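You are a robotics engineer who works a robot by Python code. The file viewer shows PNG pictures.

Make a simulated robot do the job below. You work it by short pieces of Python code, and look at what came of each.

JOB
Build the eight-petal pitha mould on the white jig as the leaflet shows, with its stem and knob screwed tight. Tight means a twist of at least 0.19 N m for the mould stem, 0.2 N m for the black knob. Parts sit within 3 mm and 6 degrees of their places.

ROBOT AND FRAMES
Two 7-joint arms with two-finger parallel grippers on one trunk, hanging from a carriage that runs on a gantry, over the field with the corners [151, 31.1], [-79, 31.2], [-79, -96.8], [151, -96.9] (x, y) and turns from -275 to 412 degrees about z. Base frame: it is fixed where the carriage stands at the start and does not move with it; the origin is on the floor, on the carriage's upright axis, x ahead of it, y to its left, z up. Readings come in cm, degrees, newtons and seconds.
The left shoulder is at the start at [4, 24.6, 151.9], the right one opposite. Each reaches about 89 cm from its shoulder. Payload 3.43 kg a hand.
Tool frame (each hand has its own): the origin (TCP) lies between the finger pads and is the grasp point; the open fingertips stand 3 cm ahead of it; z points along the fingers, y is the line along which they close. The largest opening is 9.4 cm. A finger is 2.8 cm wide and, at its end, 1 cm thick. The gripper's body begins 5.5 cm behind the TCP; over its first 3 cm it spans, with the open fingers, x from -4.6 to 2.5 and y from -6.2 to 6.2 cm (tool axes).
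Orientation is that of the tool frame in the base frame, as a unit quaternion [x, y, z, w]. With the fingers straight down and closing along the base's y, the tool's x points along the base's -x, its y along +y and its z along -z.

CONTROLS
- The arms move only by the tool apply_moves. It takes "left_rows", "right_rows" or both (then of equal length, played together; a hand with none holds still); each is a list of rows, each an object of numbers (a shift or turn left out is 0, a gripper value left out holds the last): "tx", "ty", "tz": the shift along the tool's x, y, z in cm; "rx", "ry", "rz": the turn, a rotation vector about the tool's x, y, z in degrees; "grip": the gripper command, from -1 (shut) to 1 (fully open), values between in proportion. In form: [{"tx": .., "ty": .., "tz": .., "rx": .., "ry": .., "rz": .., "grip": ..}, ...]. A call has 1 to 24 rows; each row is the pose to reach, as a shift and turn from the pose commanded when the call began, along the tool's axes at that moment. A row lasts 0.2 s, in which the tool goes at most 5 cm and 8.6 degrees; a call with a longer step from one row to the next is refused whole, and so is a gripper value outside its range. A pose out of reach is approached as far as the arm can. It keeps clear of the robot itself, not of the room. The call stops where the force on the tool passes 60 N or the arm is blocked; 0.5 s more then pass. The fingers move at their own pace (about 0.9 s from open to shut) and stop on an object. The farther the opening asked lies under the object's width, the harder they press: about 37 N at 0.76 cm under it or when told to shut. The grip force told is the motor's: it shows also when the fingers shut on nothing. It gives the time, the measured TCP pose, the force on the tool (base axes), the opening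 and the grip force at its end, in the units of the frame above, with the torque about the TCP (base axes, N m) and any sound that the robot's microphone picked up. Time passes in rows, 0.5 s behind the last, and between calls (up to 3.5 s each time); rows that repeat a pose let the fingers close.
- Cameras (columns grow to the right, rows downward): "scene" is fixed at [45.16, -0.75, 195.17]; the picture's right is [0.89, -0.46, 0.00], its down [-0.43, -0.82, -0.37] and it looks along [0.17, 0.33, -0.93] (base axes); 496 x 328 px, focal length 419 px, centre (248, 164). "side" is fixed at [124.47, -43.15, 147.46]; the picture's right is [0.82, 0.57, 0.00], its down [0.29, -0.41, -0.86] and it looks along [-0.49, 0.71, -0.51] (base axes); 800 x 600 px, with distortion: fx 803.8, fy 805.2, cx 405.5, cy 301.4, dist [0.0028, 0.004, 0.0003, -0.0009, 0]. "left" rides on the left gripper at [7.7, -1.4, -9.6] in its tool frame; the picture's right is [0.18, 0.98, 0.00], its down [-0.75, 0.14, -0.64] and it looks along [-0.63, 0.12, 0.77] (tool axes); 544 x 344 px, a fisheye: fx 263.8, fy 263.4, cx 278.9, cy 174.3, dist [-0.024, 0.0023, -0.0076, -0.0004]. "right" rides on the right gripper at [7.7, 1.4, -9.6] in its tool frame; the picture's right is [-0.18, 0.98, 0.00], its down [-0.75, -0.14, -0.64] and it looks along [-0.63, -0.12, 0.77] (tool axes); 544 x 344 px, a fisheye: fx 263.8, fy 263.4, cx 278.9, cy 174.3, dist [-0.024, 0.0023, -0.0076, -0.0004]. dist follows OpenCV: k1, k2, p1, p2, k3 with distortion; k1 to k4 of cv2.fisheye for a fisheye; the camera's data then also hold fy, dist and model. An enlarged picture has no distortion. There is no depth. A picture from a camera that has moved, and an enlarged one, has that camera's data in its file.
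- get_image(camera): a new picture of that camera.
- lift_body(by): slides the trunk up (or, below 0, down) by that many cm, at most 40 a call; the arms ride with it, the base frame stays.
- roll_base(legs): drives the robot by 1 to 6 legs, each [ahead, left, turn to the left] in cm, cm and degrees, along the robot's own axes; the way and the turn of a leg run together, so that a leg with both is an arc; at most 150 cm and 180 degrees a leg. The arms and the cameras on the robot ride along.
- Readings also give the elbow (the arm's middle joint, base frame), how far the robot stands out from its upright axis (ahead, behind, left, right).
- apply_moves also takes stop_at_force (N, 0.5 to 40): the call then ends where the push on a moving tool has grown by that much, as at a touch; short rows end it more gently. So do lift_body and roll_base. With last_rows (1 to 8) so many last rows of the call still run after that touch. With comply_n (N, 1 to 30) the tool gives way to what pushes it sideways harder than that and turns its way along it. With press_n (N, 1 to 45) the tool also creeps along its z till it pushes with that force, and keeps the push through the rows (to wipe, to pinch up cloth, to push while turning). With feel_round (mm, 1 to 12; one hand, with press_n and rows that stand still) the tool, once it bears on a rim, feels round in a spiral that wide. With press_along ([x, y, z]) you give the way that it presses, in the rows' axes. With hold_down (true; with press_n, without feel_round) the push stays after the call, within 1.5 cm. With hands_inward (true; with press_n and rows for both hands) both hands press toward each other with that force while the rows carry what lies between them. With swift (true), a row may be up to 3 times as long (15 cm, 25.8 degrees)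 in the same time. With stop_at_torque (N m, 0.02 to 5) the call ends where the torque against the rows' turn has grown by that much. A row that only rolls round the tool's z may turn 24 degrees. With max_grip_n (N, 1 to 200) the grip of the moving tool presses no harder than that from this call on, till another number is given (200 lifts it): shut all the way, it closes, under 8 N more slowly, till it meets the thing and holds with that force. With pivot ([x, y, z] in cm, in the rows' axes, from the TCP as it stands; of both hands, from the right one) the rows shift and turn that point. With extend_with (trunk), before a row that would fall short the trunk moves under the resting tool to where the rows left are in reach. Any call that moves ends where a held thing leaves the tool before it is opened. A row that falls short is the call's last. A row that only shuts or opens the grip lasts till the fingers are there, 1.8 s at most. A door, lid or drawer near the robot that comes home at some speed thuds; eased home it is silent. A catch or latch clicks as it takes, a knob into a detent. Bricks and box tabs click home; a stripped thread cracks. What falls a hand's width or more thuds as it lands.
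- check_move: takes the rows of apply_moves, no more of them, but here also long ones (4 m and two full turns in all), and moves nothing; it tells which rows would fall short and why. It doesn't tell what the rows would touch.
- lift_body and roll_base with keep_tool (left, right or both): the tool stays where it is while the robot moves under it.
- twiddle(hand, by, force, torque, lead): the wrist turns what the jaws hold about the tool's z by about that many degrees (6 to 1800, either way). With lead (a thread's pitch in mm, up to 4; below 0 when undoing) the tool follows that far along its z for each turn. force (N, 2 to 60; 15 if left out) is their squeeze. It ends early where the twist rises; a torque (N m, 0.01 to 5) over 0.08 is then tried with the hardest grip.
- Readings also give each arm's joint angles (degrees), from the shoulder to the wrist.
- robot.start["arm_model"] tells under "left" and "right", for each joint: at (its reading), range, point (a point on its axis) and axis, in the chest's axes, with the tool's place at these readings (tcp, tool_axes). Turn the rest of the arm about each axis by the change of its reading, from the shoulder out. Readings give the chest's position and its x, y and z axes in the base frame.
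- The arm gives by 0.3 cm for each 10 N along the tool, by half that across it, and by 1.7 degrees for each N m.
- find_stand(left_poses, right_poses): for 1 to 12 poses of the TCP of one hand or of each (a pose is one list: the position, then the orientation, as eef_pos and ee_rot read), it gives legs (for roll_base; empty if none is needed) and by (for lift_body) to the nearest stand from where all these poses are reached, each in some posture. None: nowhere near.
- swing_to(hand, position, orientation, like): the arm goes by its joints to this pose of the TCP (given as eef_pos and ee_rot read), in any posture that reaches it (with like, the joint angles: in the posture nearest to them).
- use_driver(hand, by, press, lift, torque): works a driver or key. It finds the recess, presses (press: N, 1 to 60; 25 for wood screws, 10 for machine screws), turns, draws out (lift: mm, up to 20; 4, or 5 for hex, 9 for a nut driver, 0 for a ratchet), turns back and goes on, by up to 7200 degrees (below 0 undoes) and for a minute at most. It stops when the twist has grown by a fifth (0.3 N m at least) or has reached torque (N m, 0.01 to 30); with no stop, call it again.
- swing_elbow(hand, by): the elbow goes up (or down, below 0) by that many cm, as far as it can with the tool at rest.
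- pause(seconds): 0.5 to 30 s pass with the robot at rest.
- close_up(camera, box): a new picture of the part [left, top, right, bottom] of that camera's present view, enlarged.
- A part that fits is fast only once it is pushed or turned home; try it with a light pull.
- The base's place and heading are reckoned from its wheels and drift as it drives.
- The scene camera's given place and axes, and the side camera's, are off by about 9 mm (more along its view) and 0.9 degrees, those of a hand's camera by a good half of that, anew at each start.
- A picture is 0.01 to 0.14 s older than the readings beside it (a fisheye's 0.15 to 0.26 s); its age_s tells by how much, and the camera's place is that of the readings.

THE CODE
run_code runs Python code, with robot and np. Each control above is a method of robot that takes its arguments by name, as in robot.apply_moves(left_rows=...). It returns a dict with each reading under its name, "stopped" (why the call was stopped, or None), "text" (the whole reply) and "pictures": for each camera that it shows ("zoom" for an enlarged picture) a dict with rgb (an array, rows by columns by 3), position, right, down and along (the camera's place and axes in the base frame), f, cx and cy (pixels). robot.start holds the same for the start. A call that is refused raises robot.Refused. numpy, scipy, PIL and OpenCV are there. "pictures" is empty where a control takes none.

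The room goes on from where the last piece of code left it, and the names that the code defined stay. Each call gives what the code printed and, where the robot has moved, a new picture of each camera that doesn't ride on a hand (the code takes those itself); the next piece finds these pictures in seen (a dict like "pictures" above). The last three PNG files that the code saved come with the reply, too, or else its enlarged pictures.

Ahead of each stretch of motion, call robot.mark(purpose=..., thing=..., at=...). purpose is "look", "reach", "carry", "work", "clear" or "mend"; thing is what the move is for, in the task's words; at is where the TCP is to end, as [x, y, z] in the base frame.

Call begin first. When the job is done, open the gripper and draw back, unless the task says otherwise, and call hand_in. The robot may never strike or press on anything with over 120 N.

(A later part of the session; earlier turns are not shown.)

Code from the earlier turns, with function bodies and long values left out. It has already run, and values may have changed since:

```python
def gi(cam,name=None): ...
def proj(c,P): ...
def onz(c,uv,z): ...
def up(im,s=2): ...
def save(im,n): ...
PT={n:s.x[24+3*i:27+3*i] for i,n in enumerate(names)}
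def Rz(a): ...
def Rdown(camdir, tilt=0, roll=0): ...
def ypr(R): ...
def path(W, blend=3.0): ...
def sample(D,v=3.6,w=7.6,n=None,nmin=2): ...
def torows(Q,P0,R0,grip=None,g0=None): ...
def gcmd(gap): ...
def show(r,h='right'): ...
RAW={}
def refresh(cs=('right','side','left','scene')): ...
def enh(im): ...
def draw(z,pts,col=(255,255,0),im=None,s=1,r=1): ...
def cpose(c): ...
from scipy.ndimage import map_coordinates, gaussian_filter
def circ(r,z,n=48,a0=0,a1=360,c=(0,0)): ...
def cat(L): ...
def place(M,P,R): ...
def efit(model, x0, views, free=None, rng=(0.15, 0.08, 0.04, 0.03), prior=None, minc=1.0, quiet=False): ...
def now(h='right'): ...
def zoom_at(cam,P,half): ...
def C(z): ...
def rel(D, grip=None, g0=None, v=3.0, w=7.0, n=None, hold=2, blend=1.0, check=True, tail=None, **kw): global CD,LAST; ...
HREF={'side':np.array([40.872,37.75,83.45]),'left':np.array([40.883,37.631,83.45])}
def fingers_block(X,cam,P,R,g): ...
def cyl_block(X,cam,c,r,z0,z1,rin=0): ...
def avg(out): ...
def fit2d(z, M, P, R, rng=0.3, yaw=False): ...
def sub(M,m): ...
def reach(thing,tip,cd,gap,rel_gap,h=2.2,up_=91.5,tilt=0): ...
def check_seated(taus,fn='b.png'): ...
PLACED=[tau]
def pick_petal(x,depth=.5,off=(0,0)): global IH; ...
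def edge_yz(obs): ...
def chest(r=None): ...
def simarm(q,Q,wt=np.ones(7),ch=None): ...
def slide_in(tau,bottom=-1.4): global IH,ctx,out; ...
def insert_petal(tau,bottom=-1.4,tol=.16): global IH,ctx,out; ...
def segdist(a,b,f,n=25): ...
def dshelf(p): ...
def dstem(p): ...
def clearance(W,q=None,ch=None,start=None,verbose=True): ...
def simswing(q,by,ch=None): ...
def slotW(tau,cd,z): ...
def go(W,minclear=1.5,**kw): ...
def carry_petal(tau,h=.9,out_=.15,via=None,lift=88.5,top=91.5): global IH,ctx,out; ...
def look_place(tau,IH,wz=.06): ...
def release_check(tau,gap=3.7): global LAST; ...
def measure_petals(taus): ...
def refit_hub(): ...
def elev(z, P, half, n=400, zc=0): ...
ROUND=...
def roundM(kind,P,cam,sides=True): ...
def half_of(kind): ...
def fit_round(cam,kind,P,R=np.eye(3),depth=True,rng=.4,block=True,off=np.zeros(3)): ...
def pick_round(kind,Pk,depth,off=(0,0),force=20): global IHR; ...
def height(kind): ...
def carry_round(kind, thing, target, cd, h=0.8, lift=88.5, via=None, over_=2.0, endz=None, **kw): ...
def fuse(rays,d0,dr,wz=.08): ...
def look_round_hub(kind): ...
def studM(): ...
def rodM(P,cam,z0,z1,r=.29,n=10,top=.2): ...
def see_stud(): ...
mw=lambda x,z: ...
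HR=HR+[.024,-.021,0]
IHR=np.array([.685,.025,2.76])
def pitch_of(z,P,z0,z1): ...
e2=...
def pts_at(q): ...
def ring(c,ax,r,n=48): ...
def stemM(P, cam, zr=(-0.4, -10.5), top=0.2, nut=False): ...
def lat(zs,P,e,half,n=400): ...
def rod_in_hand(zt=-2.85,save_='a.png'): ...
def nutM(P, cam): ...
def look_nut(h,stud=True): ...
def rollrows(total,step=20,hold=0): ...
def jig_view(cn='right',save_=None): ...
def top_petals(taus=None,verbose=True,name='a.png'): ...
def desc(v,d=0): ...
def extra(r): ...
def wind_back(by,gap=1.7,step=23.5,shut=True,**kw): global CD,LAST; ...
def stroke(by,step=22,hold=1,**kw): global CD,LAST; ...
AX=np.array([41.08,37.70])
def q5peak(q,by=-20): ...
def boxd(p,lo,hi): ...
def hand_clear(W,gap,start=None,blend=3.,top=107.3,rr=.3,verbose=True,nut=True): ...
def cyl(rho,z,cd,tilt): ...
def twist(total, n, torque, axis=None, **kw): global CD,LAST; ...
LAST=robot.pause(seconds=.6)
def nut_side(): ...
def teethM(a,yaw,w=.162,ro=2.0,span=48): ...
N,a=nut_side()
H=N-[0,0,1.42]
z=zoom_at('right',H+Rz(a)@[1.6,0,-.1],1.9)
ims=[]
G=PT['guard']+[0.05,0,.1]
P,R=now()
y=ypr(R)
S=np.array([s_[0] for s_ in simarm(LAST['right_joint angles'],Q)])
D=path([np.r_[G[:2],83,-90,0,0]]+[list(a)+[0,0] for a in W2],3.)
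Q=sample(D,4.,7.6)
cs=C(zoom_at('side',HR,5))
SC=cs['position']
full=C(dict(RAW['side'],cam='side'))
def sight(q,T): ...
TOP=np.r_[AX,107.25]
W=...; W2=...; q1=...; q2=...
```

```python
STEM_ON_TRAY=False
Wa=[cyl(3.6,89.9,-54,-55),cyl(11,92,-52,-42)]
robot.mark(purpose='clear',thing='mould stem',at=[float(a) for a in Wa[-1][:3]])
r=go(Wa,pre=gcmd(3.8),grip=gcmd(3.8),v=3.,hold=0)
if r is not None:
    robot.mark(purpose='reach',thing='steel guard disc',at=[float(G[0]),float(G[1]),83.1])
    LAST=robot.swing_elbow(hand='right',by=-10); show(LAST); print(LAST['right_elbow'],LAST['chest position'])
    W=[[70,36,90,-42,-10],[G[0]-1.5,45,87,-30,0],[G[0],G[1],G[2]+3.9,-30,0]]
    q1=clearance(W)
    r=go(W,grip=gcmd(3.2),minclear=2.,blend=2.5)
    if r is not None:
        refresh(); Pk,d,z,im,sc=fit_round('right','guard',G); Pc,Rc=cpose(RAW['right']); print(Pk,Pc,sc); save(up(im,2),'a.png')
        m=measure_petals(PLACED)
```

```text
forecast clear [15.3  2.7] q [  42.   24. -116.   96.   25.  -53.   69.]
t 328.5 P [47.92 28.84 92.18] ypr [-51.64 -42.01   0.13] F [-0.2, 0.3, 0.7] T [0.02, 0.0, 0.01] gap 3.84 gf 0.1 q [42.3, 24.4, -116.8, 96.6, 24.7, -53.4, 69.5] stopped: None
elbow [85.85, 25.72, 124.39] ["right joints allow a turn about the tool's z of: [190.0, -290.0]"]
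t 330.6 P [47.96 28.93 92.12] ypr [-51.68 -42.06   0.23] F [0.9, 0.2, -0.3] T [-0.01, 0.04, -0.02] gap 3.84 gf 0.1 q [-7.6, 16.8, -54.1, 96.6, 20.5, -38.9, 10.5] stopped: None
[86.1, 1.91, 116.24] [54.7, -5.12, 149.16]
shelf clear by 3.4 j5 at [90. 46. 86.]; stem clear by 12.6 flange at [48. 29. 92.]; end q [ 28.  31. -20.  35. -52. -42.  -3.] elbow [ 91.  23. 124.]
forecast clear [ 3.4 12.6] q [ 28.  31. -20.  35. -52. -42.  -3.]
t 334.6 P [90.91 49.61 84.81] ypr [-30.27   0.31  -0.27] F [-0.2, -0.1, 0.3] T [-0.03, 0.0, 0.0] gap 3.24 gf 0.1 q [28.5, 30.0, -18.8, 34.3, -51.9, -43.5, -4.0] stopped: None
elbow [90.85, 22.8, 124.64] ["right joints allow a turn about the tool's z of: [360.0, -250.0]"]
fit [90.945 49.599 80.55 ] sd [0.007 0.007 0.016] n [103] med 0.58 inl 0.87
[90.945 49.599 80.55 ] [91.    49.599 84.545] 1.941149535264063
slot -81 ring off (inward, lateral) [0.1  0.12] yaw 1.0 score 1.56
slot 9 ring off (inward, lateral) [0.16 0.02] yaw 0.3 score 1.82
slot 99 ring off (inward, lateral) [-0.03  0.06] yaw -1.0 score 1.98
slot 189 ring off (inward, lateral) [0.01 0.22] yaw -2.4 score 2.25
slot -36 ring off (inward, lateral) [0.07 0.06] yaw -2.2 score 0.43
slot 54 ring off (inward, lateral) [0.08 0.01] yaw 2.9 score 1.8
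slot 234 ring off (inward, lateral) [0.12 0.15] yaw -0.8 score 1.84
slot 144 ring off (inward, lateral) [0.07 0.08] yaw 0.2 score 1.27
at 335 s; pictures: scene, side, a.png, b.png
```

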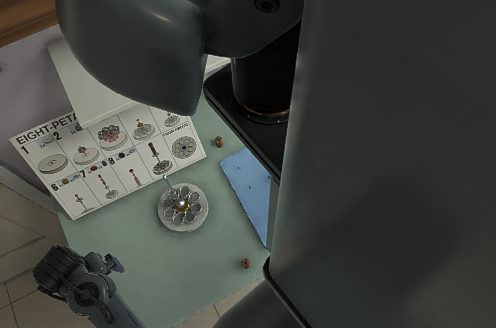

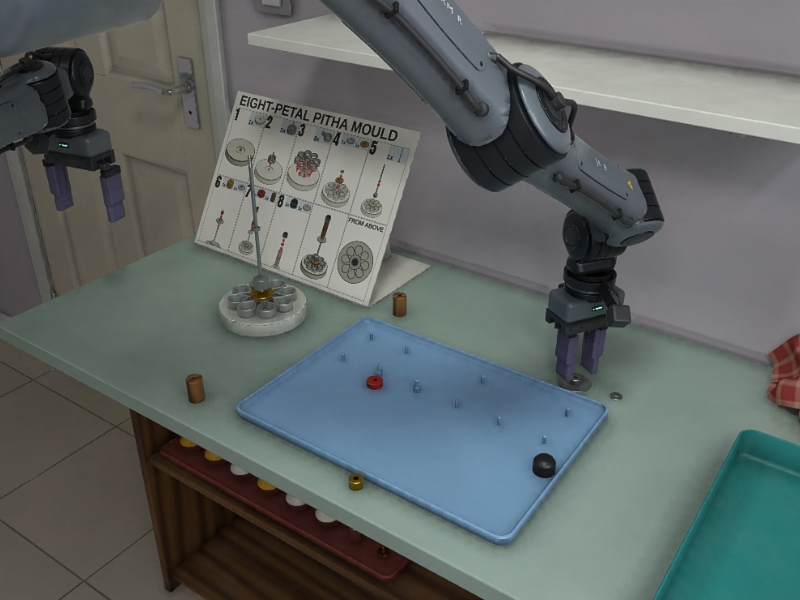

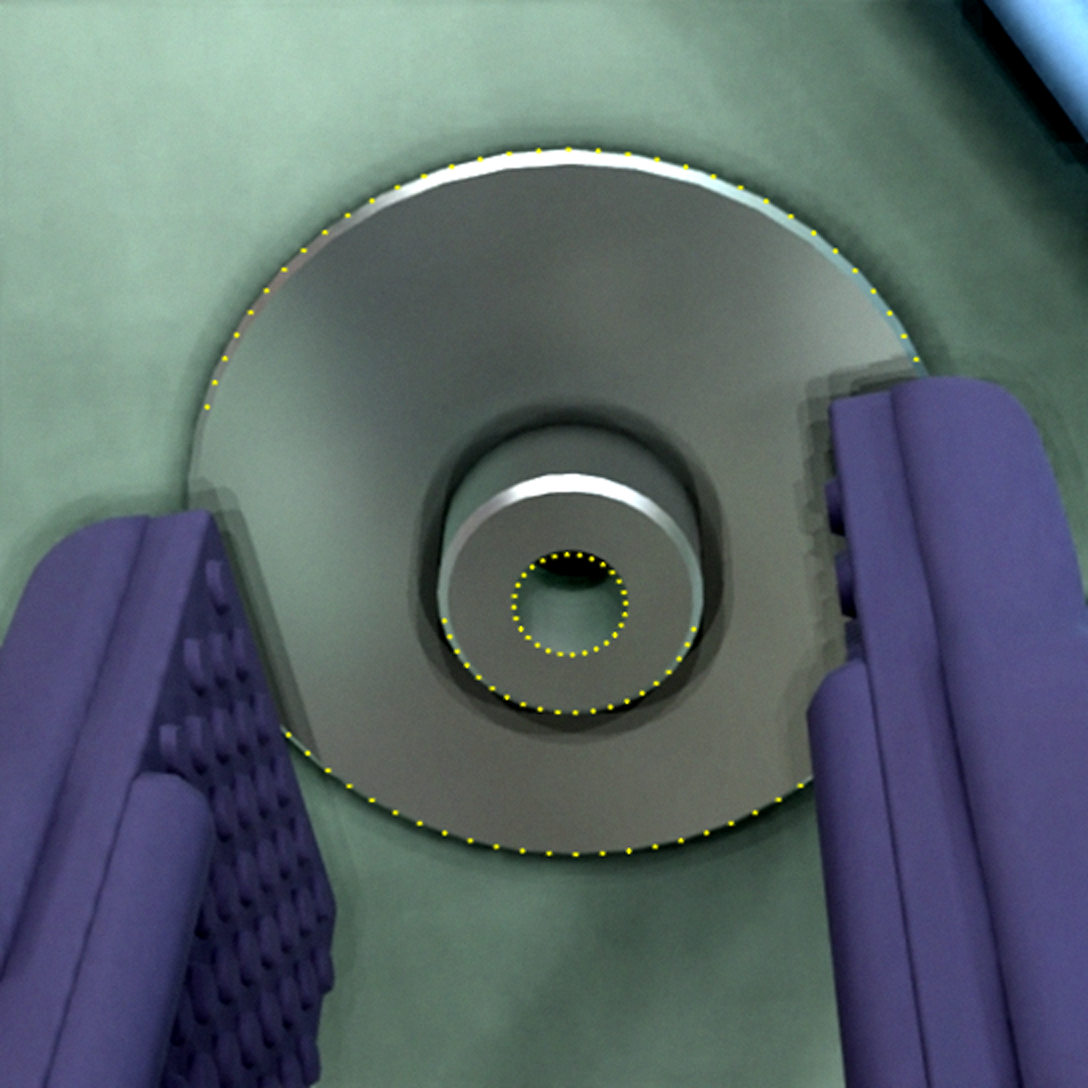

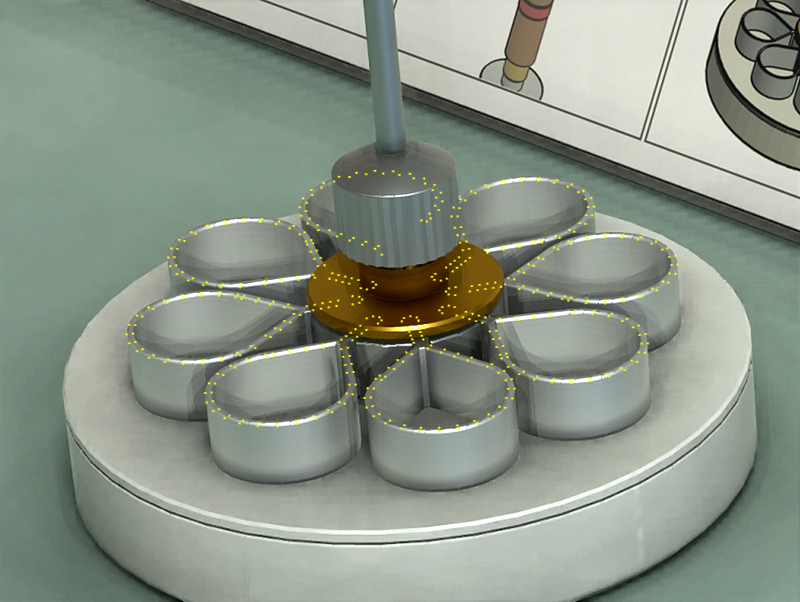

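```python
pick_round('guard',Pk,.62,force=22)
RAW['side']=gi('side')
T0=HREF['side']+[0,0,1.42+22.2]; z=zoom_at('side',T0-(0,0,.8),2.3); M=rodM(T0,C(z)['position'],-.2,-2.4,r=.3,n=16)
a=fit2d(z,M,T0,np.eye(3),.4); print(T0,a); TOPS=a[0]
save(draw(e2(z),place(M,a[0],np.eye(3))[0],r=.7),'a.png')
z=zoom_at('side',T0-(0,0,11.8),2.3); Mc=cat([circ(.65,-11.66,30),rodM(T0,C(z)['position'],-10,-11.2,r=.3,top=0),rodM(T0,C(z)['position'],-12.5,-13.5,r=.3,top=0)]); b=fit2d(z,Mc,T0,np.eye(3),.4); print(b)
save(draw(e2(z),place(Mc,b[0],np.eye(3))[0],r=.7),'b.png')
```

```text
t 337.0 P [90.97 49.54 83.13] ypr [-30.38   0.17  -0.19] F [-0.7, -0.2, -0.6] T [0.02, -0.01, -0.01] gap 1.51 gf 21.1 q [30.6, 28.3, -19.9, 27.8, -47.6, -41.1, -8.8] stopped: None
["right joints allow a turn about the tool's z of: [360.0, -250.0]"]
fit [90.982 49.618 80.772] sd [0.007 0.009 0.019] n [68] med 0.41 inl 0.88
in hand [-0.172 -0.021  2.397] score 1.93
[ 40.88   37.828 107.07 ] (array([ 40.949,  37.749, 106.779]), array([-0.677,  0.655, -0.334]), np.float64(0.0), np.float64(2.023683661825408))
(array([ 40.872,  37.822, 107.074]), array([-0.656,  0.635, -0.409]), np.float64(0.0), np.float64(3.197946937683066))
at 337 s; pictures: scene, side, c.png, a.png, b.png
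```

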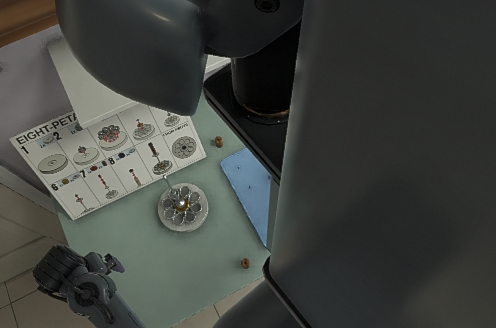

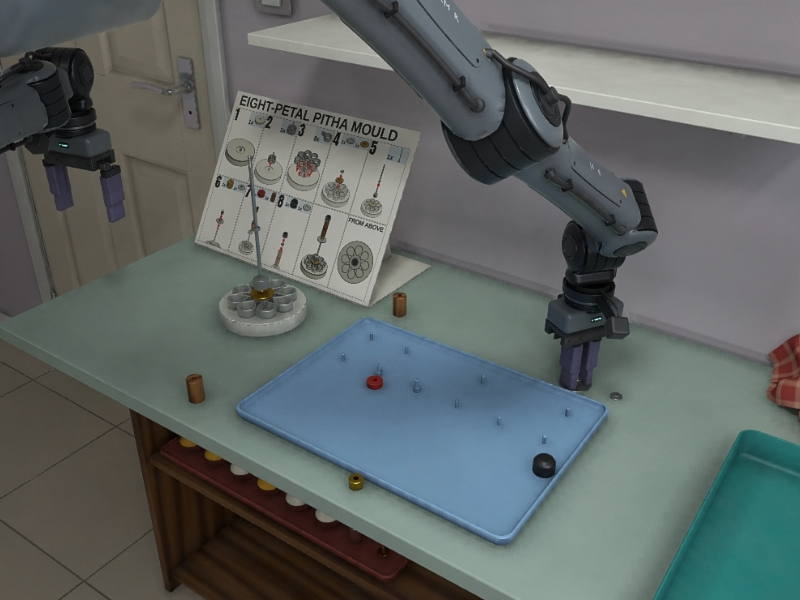

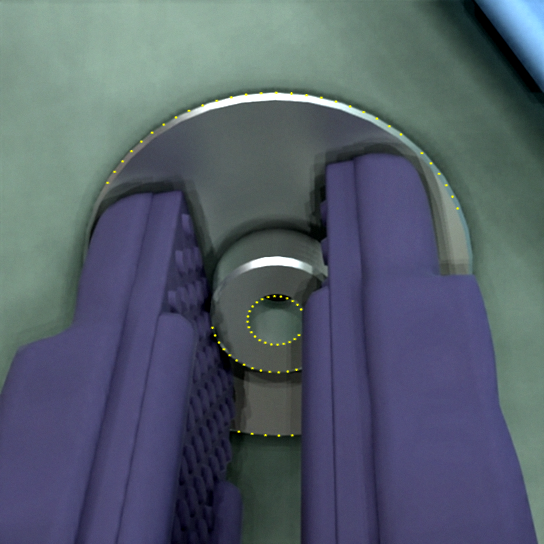

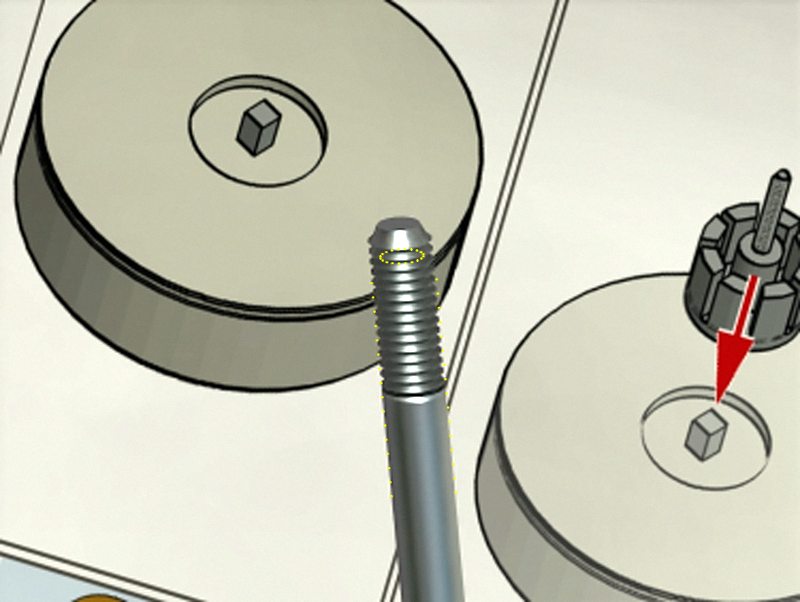

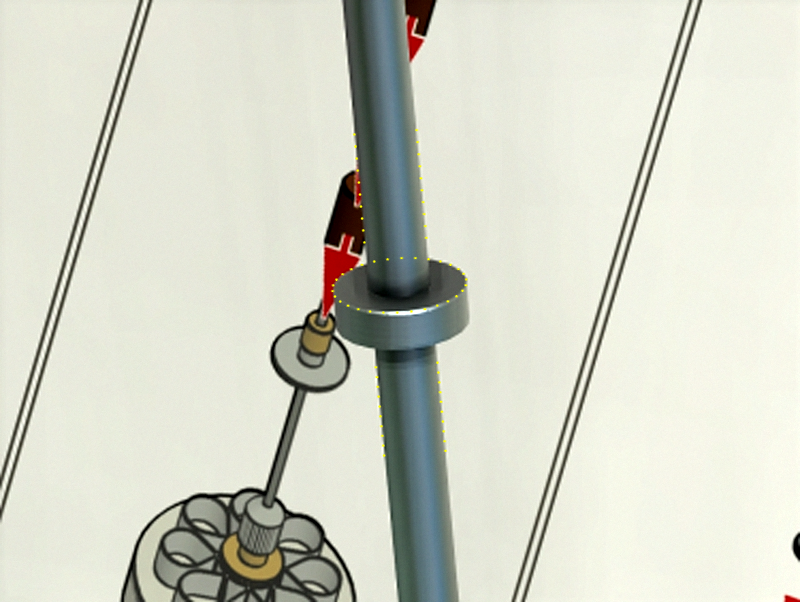

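```python
TOPS=T0.copy(); TOPA=np.array([41.08,37.72,107.2])
def carry_rod(kind,thing,cd,via,h=1.0,endz=None,**kw):
    T=TOPA+[0,0,h+height(kind)]-Rdown(cd)@IHR; v_=np.array(via[-1][:2])-T[:2]; v_/=np.linalg.norm(v_); print('to',T)
    W=via+[[T[0]+v_[0],T[1]+v_[1],T[2]+1.6,cd],[*T,cd]]
    q=clearance(W); print('sight',sight(q,TOP))
    robot.mark(purpose='carry',thing=thing,at=[float(T[0]),float(T[1]),float(endz or T[2]-8)])
    return go(W,blend=2.5,**kw)
P,R=now()
r=carry_rod('guard','steel guard disc',0,[[P[0],P[1],86.5,-30],[85,34.5,89,-27],[58,32.5,112.5,-5]],endz=102.2,minclear=1.5)
if r is not None:
    refresh(('right','side'))
    save(enh(zoom_at('side',TOPS+(0,0,1),3)['rgb']),'a.png'); Pc,Rc=cpose(RAW['right']); print(Pc,ypr(Rc))
    save(up(enh(zoom_at('right',Pc+Rc@[0,0,7],6)['rgb']),2),'b.png')
```

```text
to [ 41.252  37.699 111.637]
shelf clear by 2.6 j5 at [90. 48. 87.]; stem clear by 8.7 flange at [ 41.  38. 112.]; end q [ 81.   1. -97.  79. -81.  -8.  89.] elbow [ 69.  36. 143.]
sight 16.6
forecast clear [2.6 8.7] q [ 81.   1. -97.  79. -81.  -8.  89.]
t 342.0 P [ 41.1   37.43 111.56] ypr [ 0.23 -0.11  0.  ] F [-0.5, -0.1, -0.5] T [-0.02, 0.01, 0.01] gap 1.51 gf 21.0 q [91.4, -2.4, -112.7, 82.3, -67.6, 4.4, 95.7] stopped: None
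elbow [67.74, 35.72, 148.6] ["right joints allow a turn about the tool's z of: [80.0, -290.0]"]
[ 41.184  37.596 111.511] [ 0.296  0.065 -0.025]
at 342 s; pictures: scene, side, a.png, b.png
```

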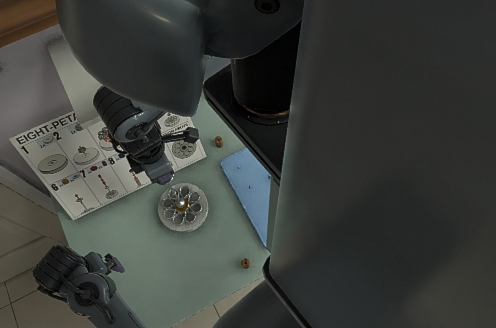

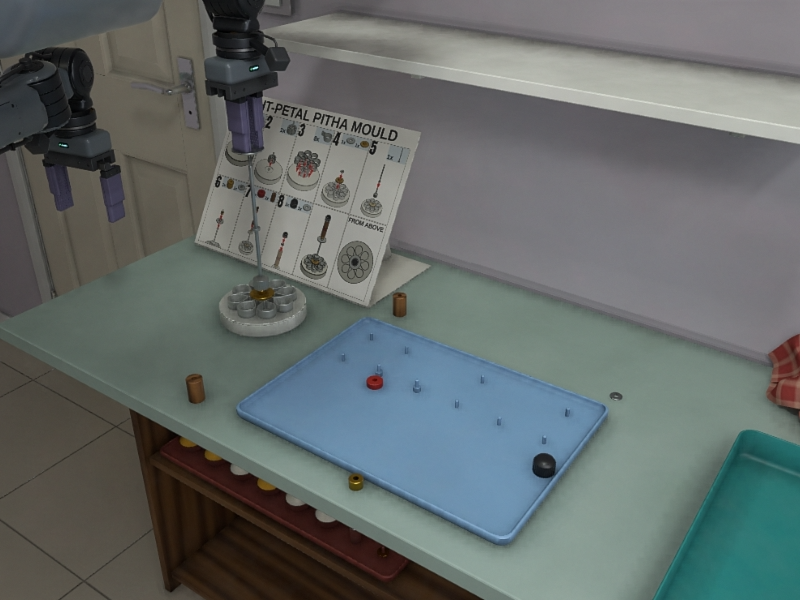

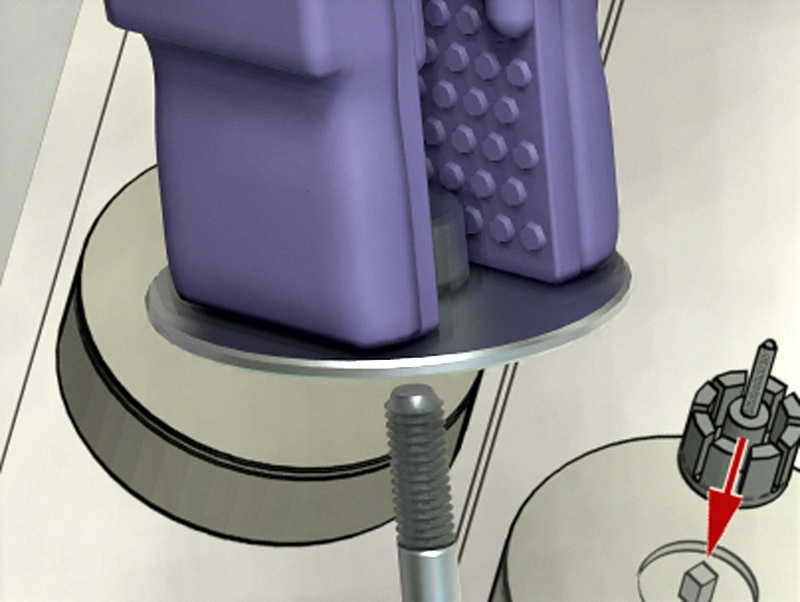

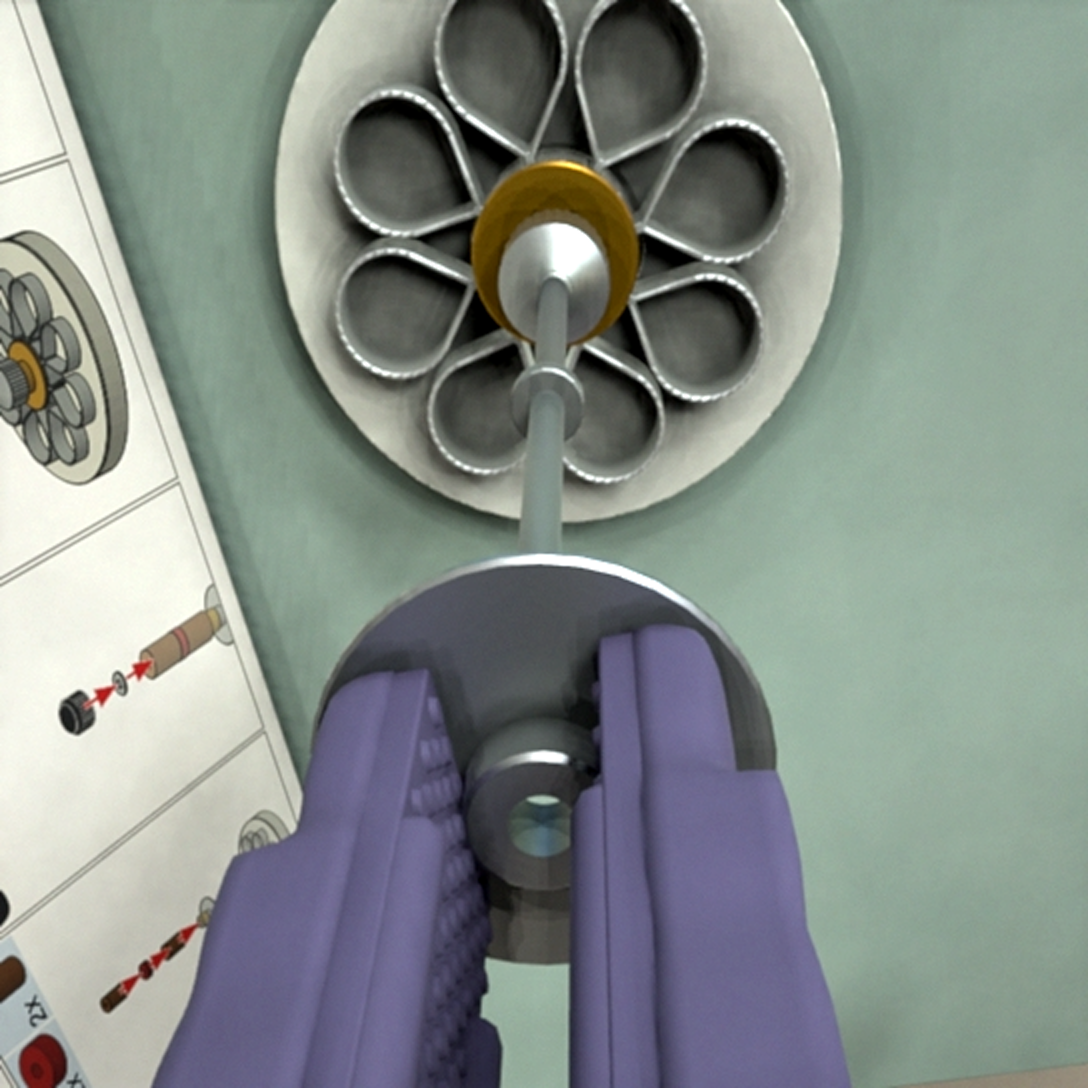

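```python
STACK=[]   # parts already on the rod: (kind, top z relative to the rod top)
def look_rod(kind,verbose=True):
    refresh(('right','side')); Pc,Rc=cpose(RAW['right']); g=LAST['right_finger_gap']; Rp=Rc@Rdown(ypr(Rc)[0]).T; hk=height(kind)
    P,dr,z,im,sc=fit_round('right',kind,Pc+Rc@IHR,Rp,depth=False,rng=.2); ims=[im]
    P=onz(C(z),proj(C(z),P)[0],(Pc+Rc@IHR)[2])
    # side camera: part against the rod top
    d0=P-TOPA; Pq,dd,zs,im,scs=fit_round('side',kind,TOPS+d0,Rp,depth=False,rng=.35,off=TOPS-TOPA)
    e=np.cross(dd,[0,0,1]); e/=np.linalg.norm(e); ls=[]
    for zz in(-1.8,-2.0,-2.2):
        zr=zoom_at('side',TOPS-(0,0,1.2),2.); t,gg=lat(zr,TOPS+[0,0,zz],e,.42); ls.append((t[gg[:110].argmax()]+t[290+gg[290:].argmax()])/2)
    sl=e@(Pq-TOPS)-(np.median(ls) if not STACK or STACK[-1][1]<-3.2 else 0); ims.append(draw(zs,rodM(TOPS,C(zs)['position'],-.2,-2.2,r=.3)[0]+TOPS,im=im,r=.7,col=(255,0,0))[29:573,128:672])
    # hand camera: the rod's line and the top of what is on it
    T=TOPA.copy(); T[2]=P[2]-(Pq-TOPS)[2]; zt=STACK[-1][1] if STACK else -11.66; rk=ROUND[kind][-1][0]
    zr=zoom_at('right',T+[0,0,zt*.6],max(2.2,-zt*.33)); cm=C(zr)['position']; L=[rodM(T,cm,-.3,zt+.5,r=.3,n=30,top=0)]
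    if STACK:
        M_=roundM(STACK[-1][0],T+[0,0,zt],cm); M_=sub(M_,np.hypot(*M_[0][:,:2].T)>.5); L.append((M_[0]+[0,0,zt],M_[1]))
    else: L.append(circ(.65,-11.66,30))
    M=cat(L); X=place(M,T,np.eye(3))[0]; rr_=np.hypot(*M[0][:,:2].T)
    M=sub(M,~(fingers_block(X,cm,Pc,Rc,g)|cyl_block(X,cm,P,rk+.12,P[2]-hk,P[2]-(.7 if kind=='guard' else 0))|((rr_>.4)&cyl_block(X,cm,T,.36,T[2]+zt,T[2]))))
    T1=fit2d(zr,M,T,np.eye(3),.4)[0]; c=C(zr); T1=onz(c,proj(c,T1+[0,0,zt])[0],T[2]+zt)-[0,0,zt]
    x=efit(lambda x,z_:place(M,x,np.eye(3)),T1,[zr],free=[0,1],rng=(.06,.04,.03),quiet=not verbose); ims.append(draw(e2(zr),place(M,x,np.eye(3))[0],r=.7))
    dh=(P+Rp@[0,0,-hk]-x); ey=np.cross([0,0,1],(cm-x)*[1,1,0]); ey/=np.linalg.norm(ey); ex_=np.cross(ey,[0,0,1]); sl+=e@(Rp@[0,0,-hk])
    A=np.array([e[:2]/.02,ey[:2]/.025,ex_[:2]/.06]); b=np.array([sl/.02,ey@dh/.025,ex_@dh/.06]); s_=np.linalg.lstsq(A,b,rcond=None)[0]
    out_=np.r_[s_,(Pq-TOPS)[2]-hk+.36*(np.array([-.72,.7])@((Pq-TOPS)[:2]-s_))]
    print('side lateral',round(sl,3),'(rod',np.round(ls,2),'score',round(scs,2),') hand',dh,'hand->side lateral',round(e@dh,3),'=> hole from rod top',out_,'rod seen at',x,'in hand',Rc.T@(P-Pc))
    save(np.hstack(ims),'a.png'); return out_
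d=look_rod('guard')
```

```text
fit [ 40.986  37.786 106.994] sd [0.009 0.004] n [48] med 0.43 inl 0.96
side lateral -0.143 (rod [-0.01 -0.01 -0.03] score 3.26 ) hand [-0.01  -0.184  1.079] hand->side lateral -0.139 => hole from rod top [-0.014 -0.184  1.145] rod seen at [ 40.986  37.786 106.994] in hand [-0.211 -0.009  2.397]
at 342 s; pictures: a.png
```

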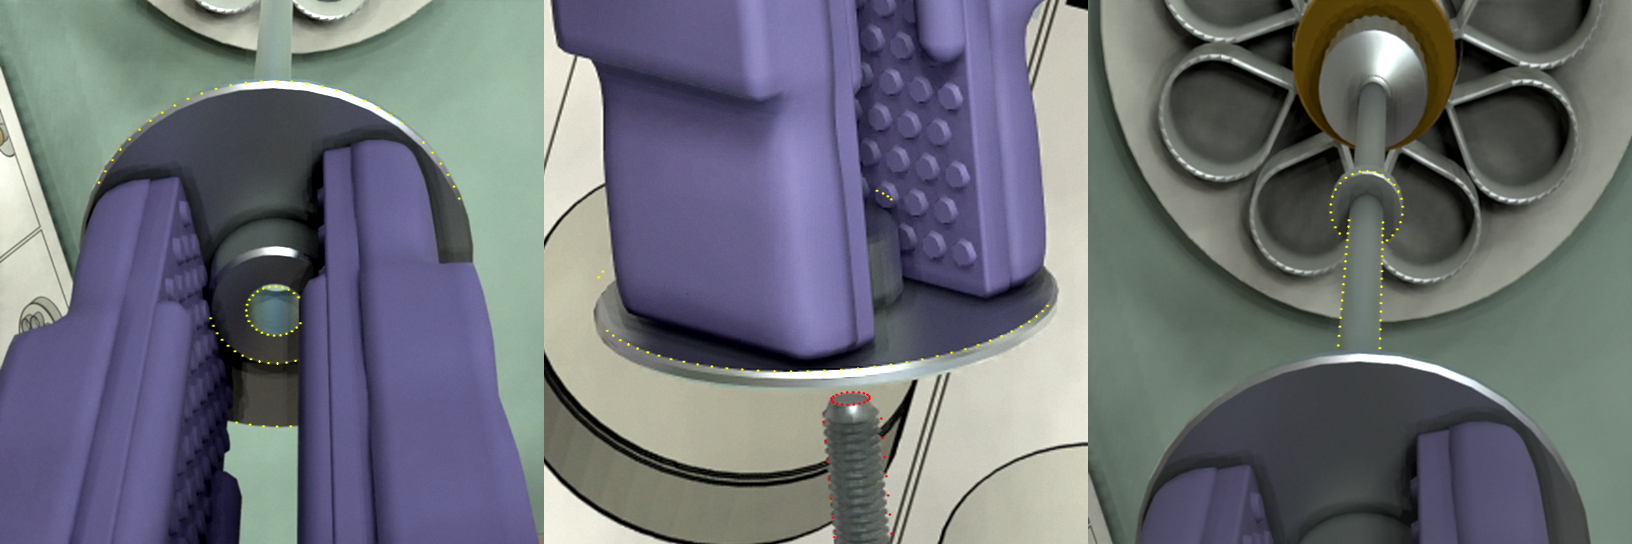

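```python
def side_lat(kind,d0,Rp=np.eye(3),name=None):
    # lateral place of the held part's silhouette against the rod top, and the height of its lower front edge
    hk=height(kind); r_=ROUND[kind][-1][0]+.01; B=TOPS+d0; zs=zoom_at('side',B+[0,0,min(hk,1.)/2],max(r_+.6,2.)); c=C(zs)
    dd=(B-c['position'])*[1,1,0]; dd/=np.linalg.norm(dd); e=np.cross(dd,[0,0,1]); im=gaussian_filter(zs['rgb'].astype(float),(1,1,0))
    def grad(P,dirn,t):
        uv=proj(c,P+t[:,None]*dirn); pr=np.stack([map_coordinates(im[...,j],[uv[:,1],uv[:,0]],order=1) for j in range(3)],-1); return np.linalg.norm(np.gradient(pr,axis=0),axis=1)
    t=np.linspace(-.25,.25,101); zs_=[.13] if kind in('guard','wash') else np.linspace(.1,min(hk-.75,1.6) if hk>1 else .3,5)
    gl=np.mean([grad(B+[0,0,h]-e*r_,e,t) for h in zs_],0); gr=np.mean([grad(B+[0,0,h]+e*r_,e,t) for h in zs_],0)
    k=np.argmax(gaussian_filter(np.sqrt(gl)+np.sqrt(gr),2)); kl=max(0,k-8)+gl[max(0,k-8):k+9].argmax(); kr=max(0,k-8)+gr[max(0,k-8):k+9].argmax(); l=(t[kl]+t[kr])/2
    B2=B+e*l; M=circ(r_-.01,.03,40)[0]+B2; im2=draw(e2(zs),M,r=.6); im2=draw(zs,rodM(TOPS,c['position'],-.2,-2.2,r=.3)[0]+TOPS,im=im2,r=.7,col=(255,0,0))
    return e@(B2-TOPS),e,(round(t[kl],2),round(t[kr],2)),im2[29:573,128:672]
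def look_rod(kind,h,verbose=False):
    refresh(('right','side')); Pc,Rc=cpose(RAW['right']); g=LAST['right_finger_gap']; Rp=Rc@Rdown(ypr(Rc)[0]).T; hk=height(kind)
    P,dr,z,im,sc=fit_round('right',kind,Pc+Rc@IHR,Rp,depth=False,rng=.2); ims=[im]
    P=onz(C(z),proj(C(z),P)[0],(Pc+Rc@IHR)[2])
    T=TOPA.copy(); T[2]=P[2]-hk-h; zt=STACK[-1][1] if STACK else -11.66; rk=ROUND[kind][-1][0]
    zr=zoom_at('right',T+[0,0,zt*.7],max(2.4,-zt*.33)); cm=C(zr)['position']; L=[rodM(T,cm,-.3,zt+.5,r=.3,n=30,top=0)] if zt<-1.5 else []
    if STACK:
        M_=roundM(STACK[-1][0],T+[0,0,zt],cm); M_=sub(M_,np.hypot(*M_[0][:,:2].T)>.5); L.append((M_[0]+[0,0,zt],M_[1]))
    else: L.append(circ(.65,-11.66,30))
    M=cat(L); X=place(M,T,np.eye(3))[0]; rr_=np.hypot(*M[0][:,:2].T)
    M=sub(M,~(fingers_block(X,cm,Pc,Rc,g)|cyl_block(X,cm,P,rk+.12,P[2]-hk,P[2]-(.7 if kind=='guard' else 0))|((rr_>.4)&cyl_block(X,cm,T,.36,T[2]+zt,T[2]))))
    T1=fit2d(zr,M,T,np.eye(3),.4)[0]; c=C(zr); T1=onz(c,proj(c,T1+[0,0,zt])[0],T[2]+zt)-[0,0,zt]
    x=efit(lambda x,z_:place(M,x,np.eye(3)),T1,[zr],free=[0,1],rng=(.06,.04,.03),quiet=not verbose); ims.append(draw(e2(zr),place(M,x,np.eye(3))[0],r=.7))
    dh=(P+Rp@[0,0,-hk]-x); sl,e,lr,im=side_lat(kind,dh); ims.append(im)
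    ey=np.cross([0,0,1],(cm-x)*[1,1,0]); ey/=np.linalg.norm(ey); ex_=np.cross(ey,[0,0,1])
    A=np.array([e[:2]/.02,ey[:2]/.025,ex_[:2]/.06]); b=np.array([sl/.02,ey@dh/.025,ex_@dh/.06]); s_=np.linalg.lstsq(A,b,rcond=None)[0]
    print('side lateral',round(sl,3),lr,'hand',dh,'hand->side lateral',round(e@dh,3),'=> hole from rod top',s_,'rod seen at',x,'in hand',Rc.T@(P-Pc))
    save(np.hstack(ims),'a.png'); return s_
d=look_rod('guard',.97)
P0,_=now(); r=rel([[-d[0],-d[1]*.6,-.7]],v=.4,hold=2); P1,_=now(); print(P1-P0)
d=look_rod('guard',.27)
```

```text
side lateral -0.157 (np.float64(0.04), np.float64(0.05)) hand [-0.132 -0.15   0.97 ] hand->side lateral -0.2 => hole from rod top [-0.087 -0.148] rod seen at [ 41.11   37.758 107.104] in hand [-0.21  -0.014  2.397]
t 343.5 P [ 41.33  37.65 110.99] ypr [ 0.23 -0.11  0.  ] F [-0.3, -1.0, -1.5] T [-0.03, -0.01, 0.01] gap 1.51 gf 21.0 q [90.8, -2.5, -113.1, 81.7, -67.2, 4.0, 95.2] stopped: None
["right joints allow a turn about the tool's z of: [80.0, -290.0]"]
[ 0.22   0.071 -0.615]
side lateral -0.056 (np.float64(0.0), np.float64(-0.02)) hand [ 0.059 -0.121  0.27 ] hand->side lateral -0.046 => hole from rod top [ 0.049 -0.122] rod seen at [ 41.127  37.741 107.169] in hand [-0.211 -0.012  2.397]
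at 344 s; pictures: scene, side, a.png
```

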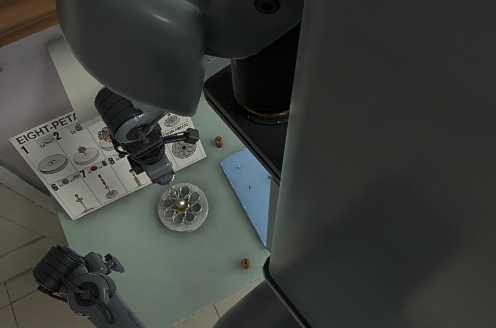

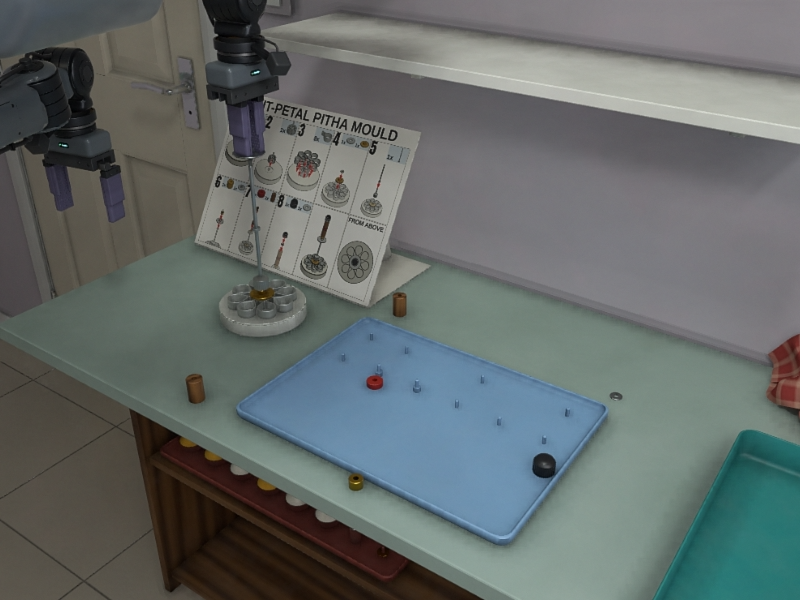

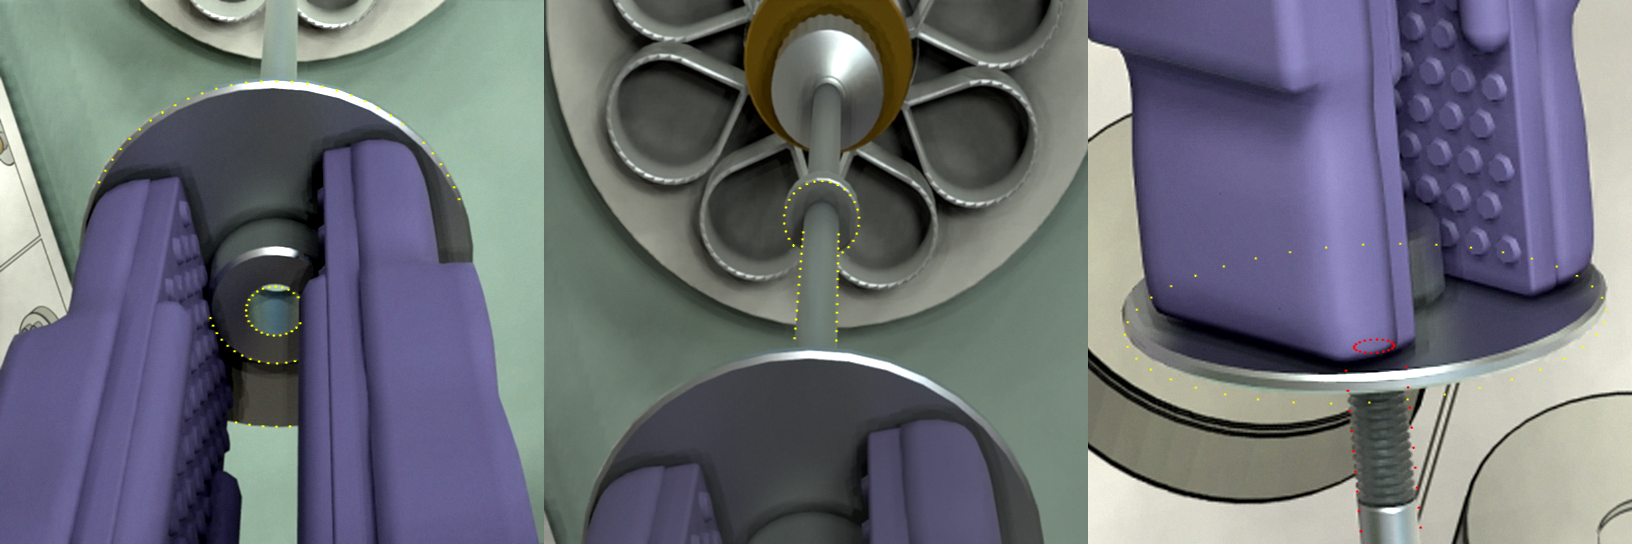

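```python
def slide_rows(dxy,first,total,v1=.22,v2=.5):
    # lateral correction in the first rows, slow entry, then on down
    P,R=now(); y=ypr(R); R=Rdown(*y); zs=[-.06,-.16]
    while zs[-1]>-first: zs.append(zs[-1]-v1)
    n=min(24-len(zs),max(1,int(np.ceil((total+zs[-1])/v2)))); zs+=list(np.linspace(zs[-1],-total,n+1)[1:]); rows=[]
    for i,z_ in enumerate(zs):
        t=R.T@np.r_[np.array(dxy)*min(1,(i+1)/1.5),z_]; rows.append(dict(zip(['tx','ty','tz'],[round(float(a),4) for a in t])))
    return rows
def slide(dxy,first,total,force=2.5,**kw):
    global LAST
    rows=slide_rows(dxy,first,total,**kw); t=robot.check_move(right_rows=rows)['text']
    if 'short' in t: print('CHECK',t); return None
    P0,_=now(); LAST=robot.apply_moves(right_rows=rows,stop_at_force=force); show(LAST); P1,_=now(); print('moved',P1-P0,LAST['right_elbow'],LAST['chest position']); return P1-P0
mv=slide([-.04,.11],.8,8.85)
refresh(('right','side')); Pc,Rc=cpose(RAW['right'])
save(enh(zoom_at('side',Pc-(0,0,1.5),7)['rgb']),'a.png'); save(up(enh(zoom_at('right',Pc+Rc@[0,0,-.5],5)['rgb']),2),'b.png')
```

```text
t 345.9 P [ 41.17  37.75 108.92] ypr [ 0.23 -0.11  0.  ] F [-0.5, -0.4, 1.3] T [-0.03, 0.02, -0.01] gap 1.51 gf 21.4 q [88.7, -3.2, -114.4, 79.4, -65.9, 3.0, 93.9] stopped: stopped in row 9 (right hand): the force on the tool changed by as much as was asked; the commanded pose now lies on the row's line, as far along as the tool got
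moved [-0.219  0.222 -1.955] [67.06, 35.29, 146.97] [54.68, -5.15, 149.1]
at 346 s; pictures: scene, side, a.png, b.png
```

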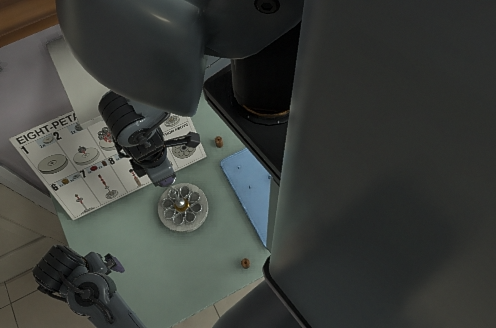

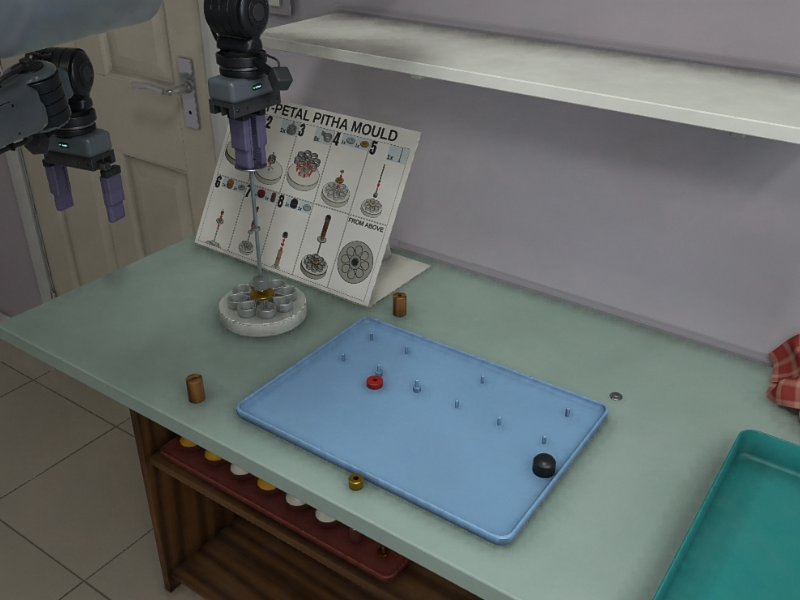

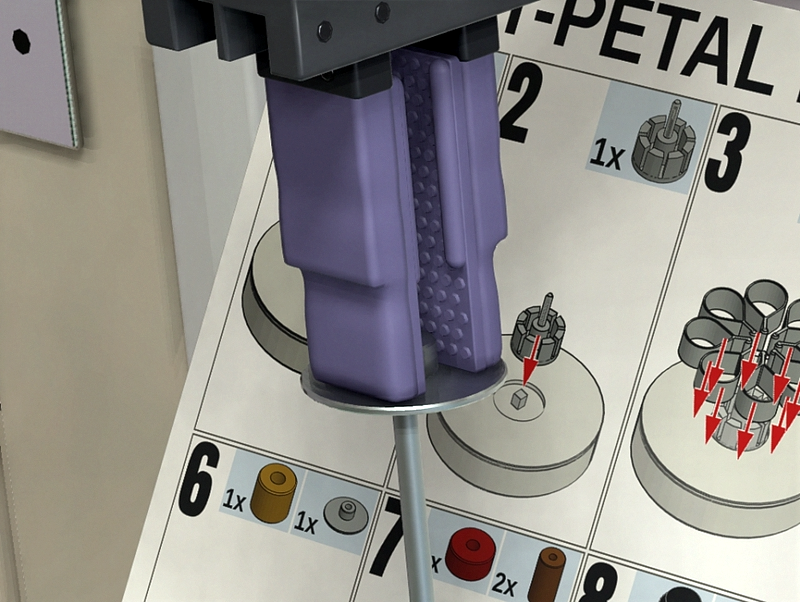

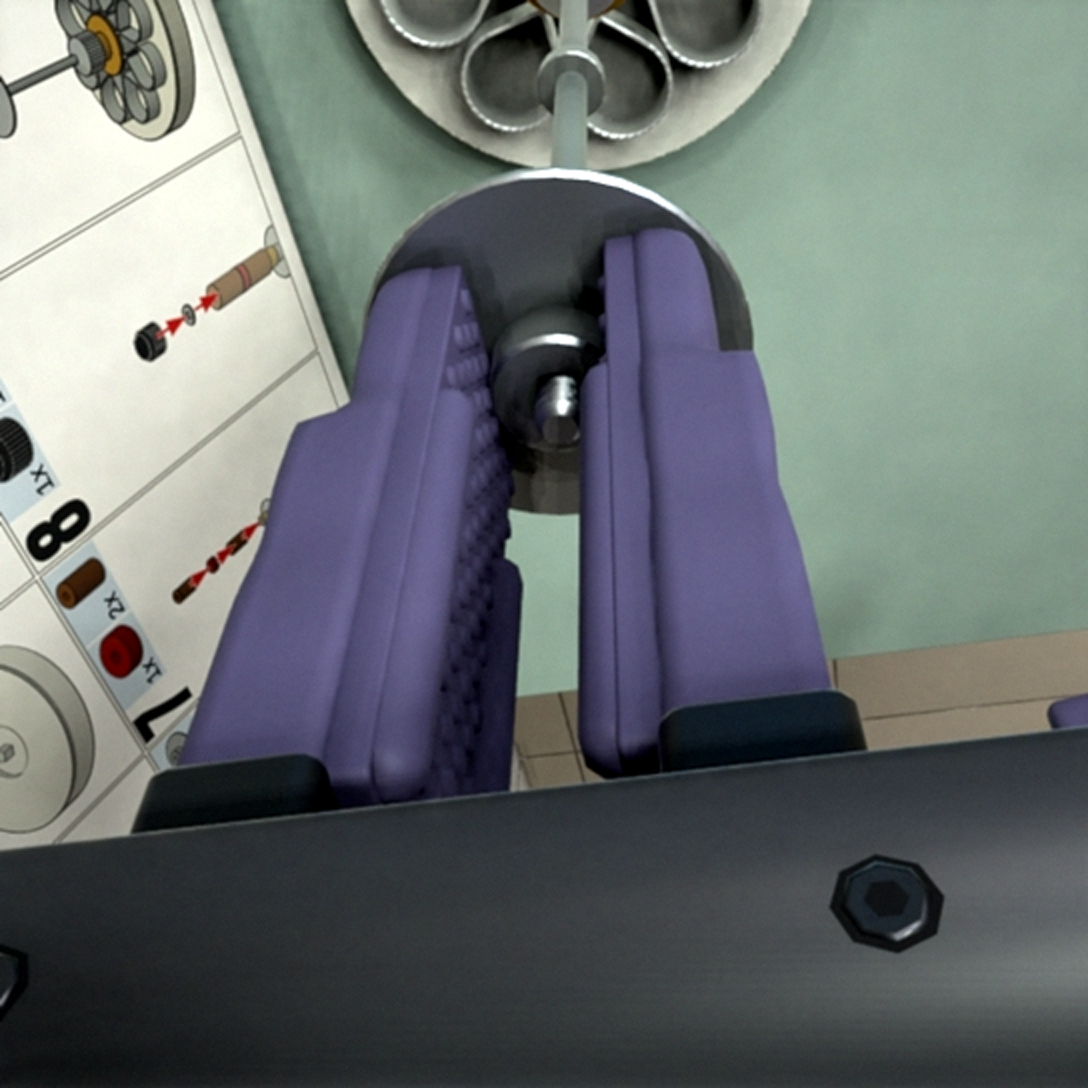

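```python
def off_axis(kind):
    # where the held part is against the upright through the hub (hand camera: nut rim; side camera: silhouette)
    refresh(('right','side')); Pc,Rc=cpose(RAW['right']); P=Pc+Rc@IHR; hk=height(kind)
    N0=np.r_[TOPA[:2],TOPA[2]-22.2+1.64]; z=zoom_at('right',N0,2.6); M=circ(1.25,0,48); cm=C(z)['position']; X=place(M,N0,np.eye(3))[0]
    M=sub(M,~(cyl_block(X,cm,N0,.75,N0[2]+8,N0[2]+9.2)|cyl_block(X,cm,N0,.4,N0[2],N0[2]+20))); N=fit2d(z,M,N0,np.eye(3),.4)[0]; N=onz(C(z),proj(C(z),N)[0],N0[2])
    dh=P-N; dh[2]=P[2]-hk-TOPA[2]; sl,e,lr,im=side_lat(kind,dh)
    print('hand',dh,'->lateral',round(e@dh,3),'side',round(sl,3),lr,'nut at',N)
    save(np.hstack([draw(e2(z),place(M,N,np.eye(3))[0],r=.7),im]),'a.png'); return dh,sl,e
IHR=np.array([-.21,-.012,2.397])
dh,sl,e=off_axis('guard')
```

```text
hand [-0.02   0.079 -1.667] ->lateral 0.043 side 0.056 (np.float64(0.01), np.float64(0.02)) nut at [40.967 37.809 86.64 ]
at 346 s; pictures: a.png
```

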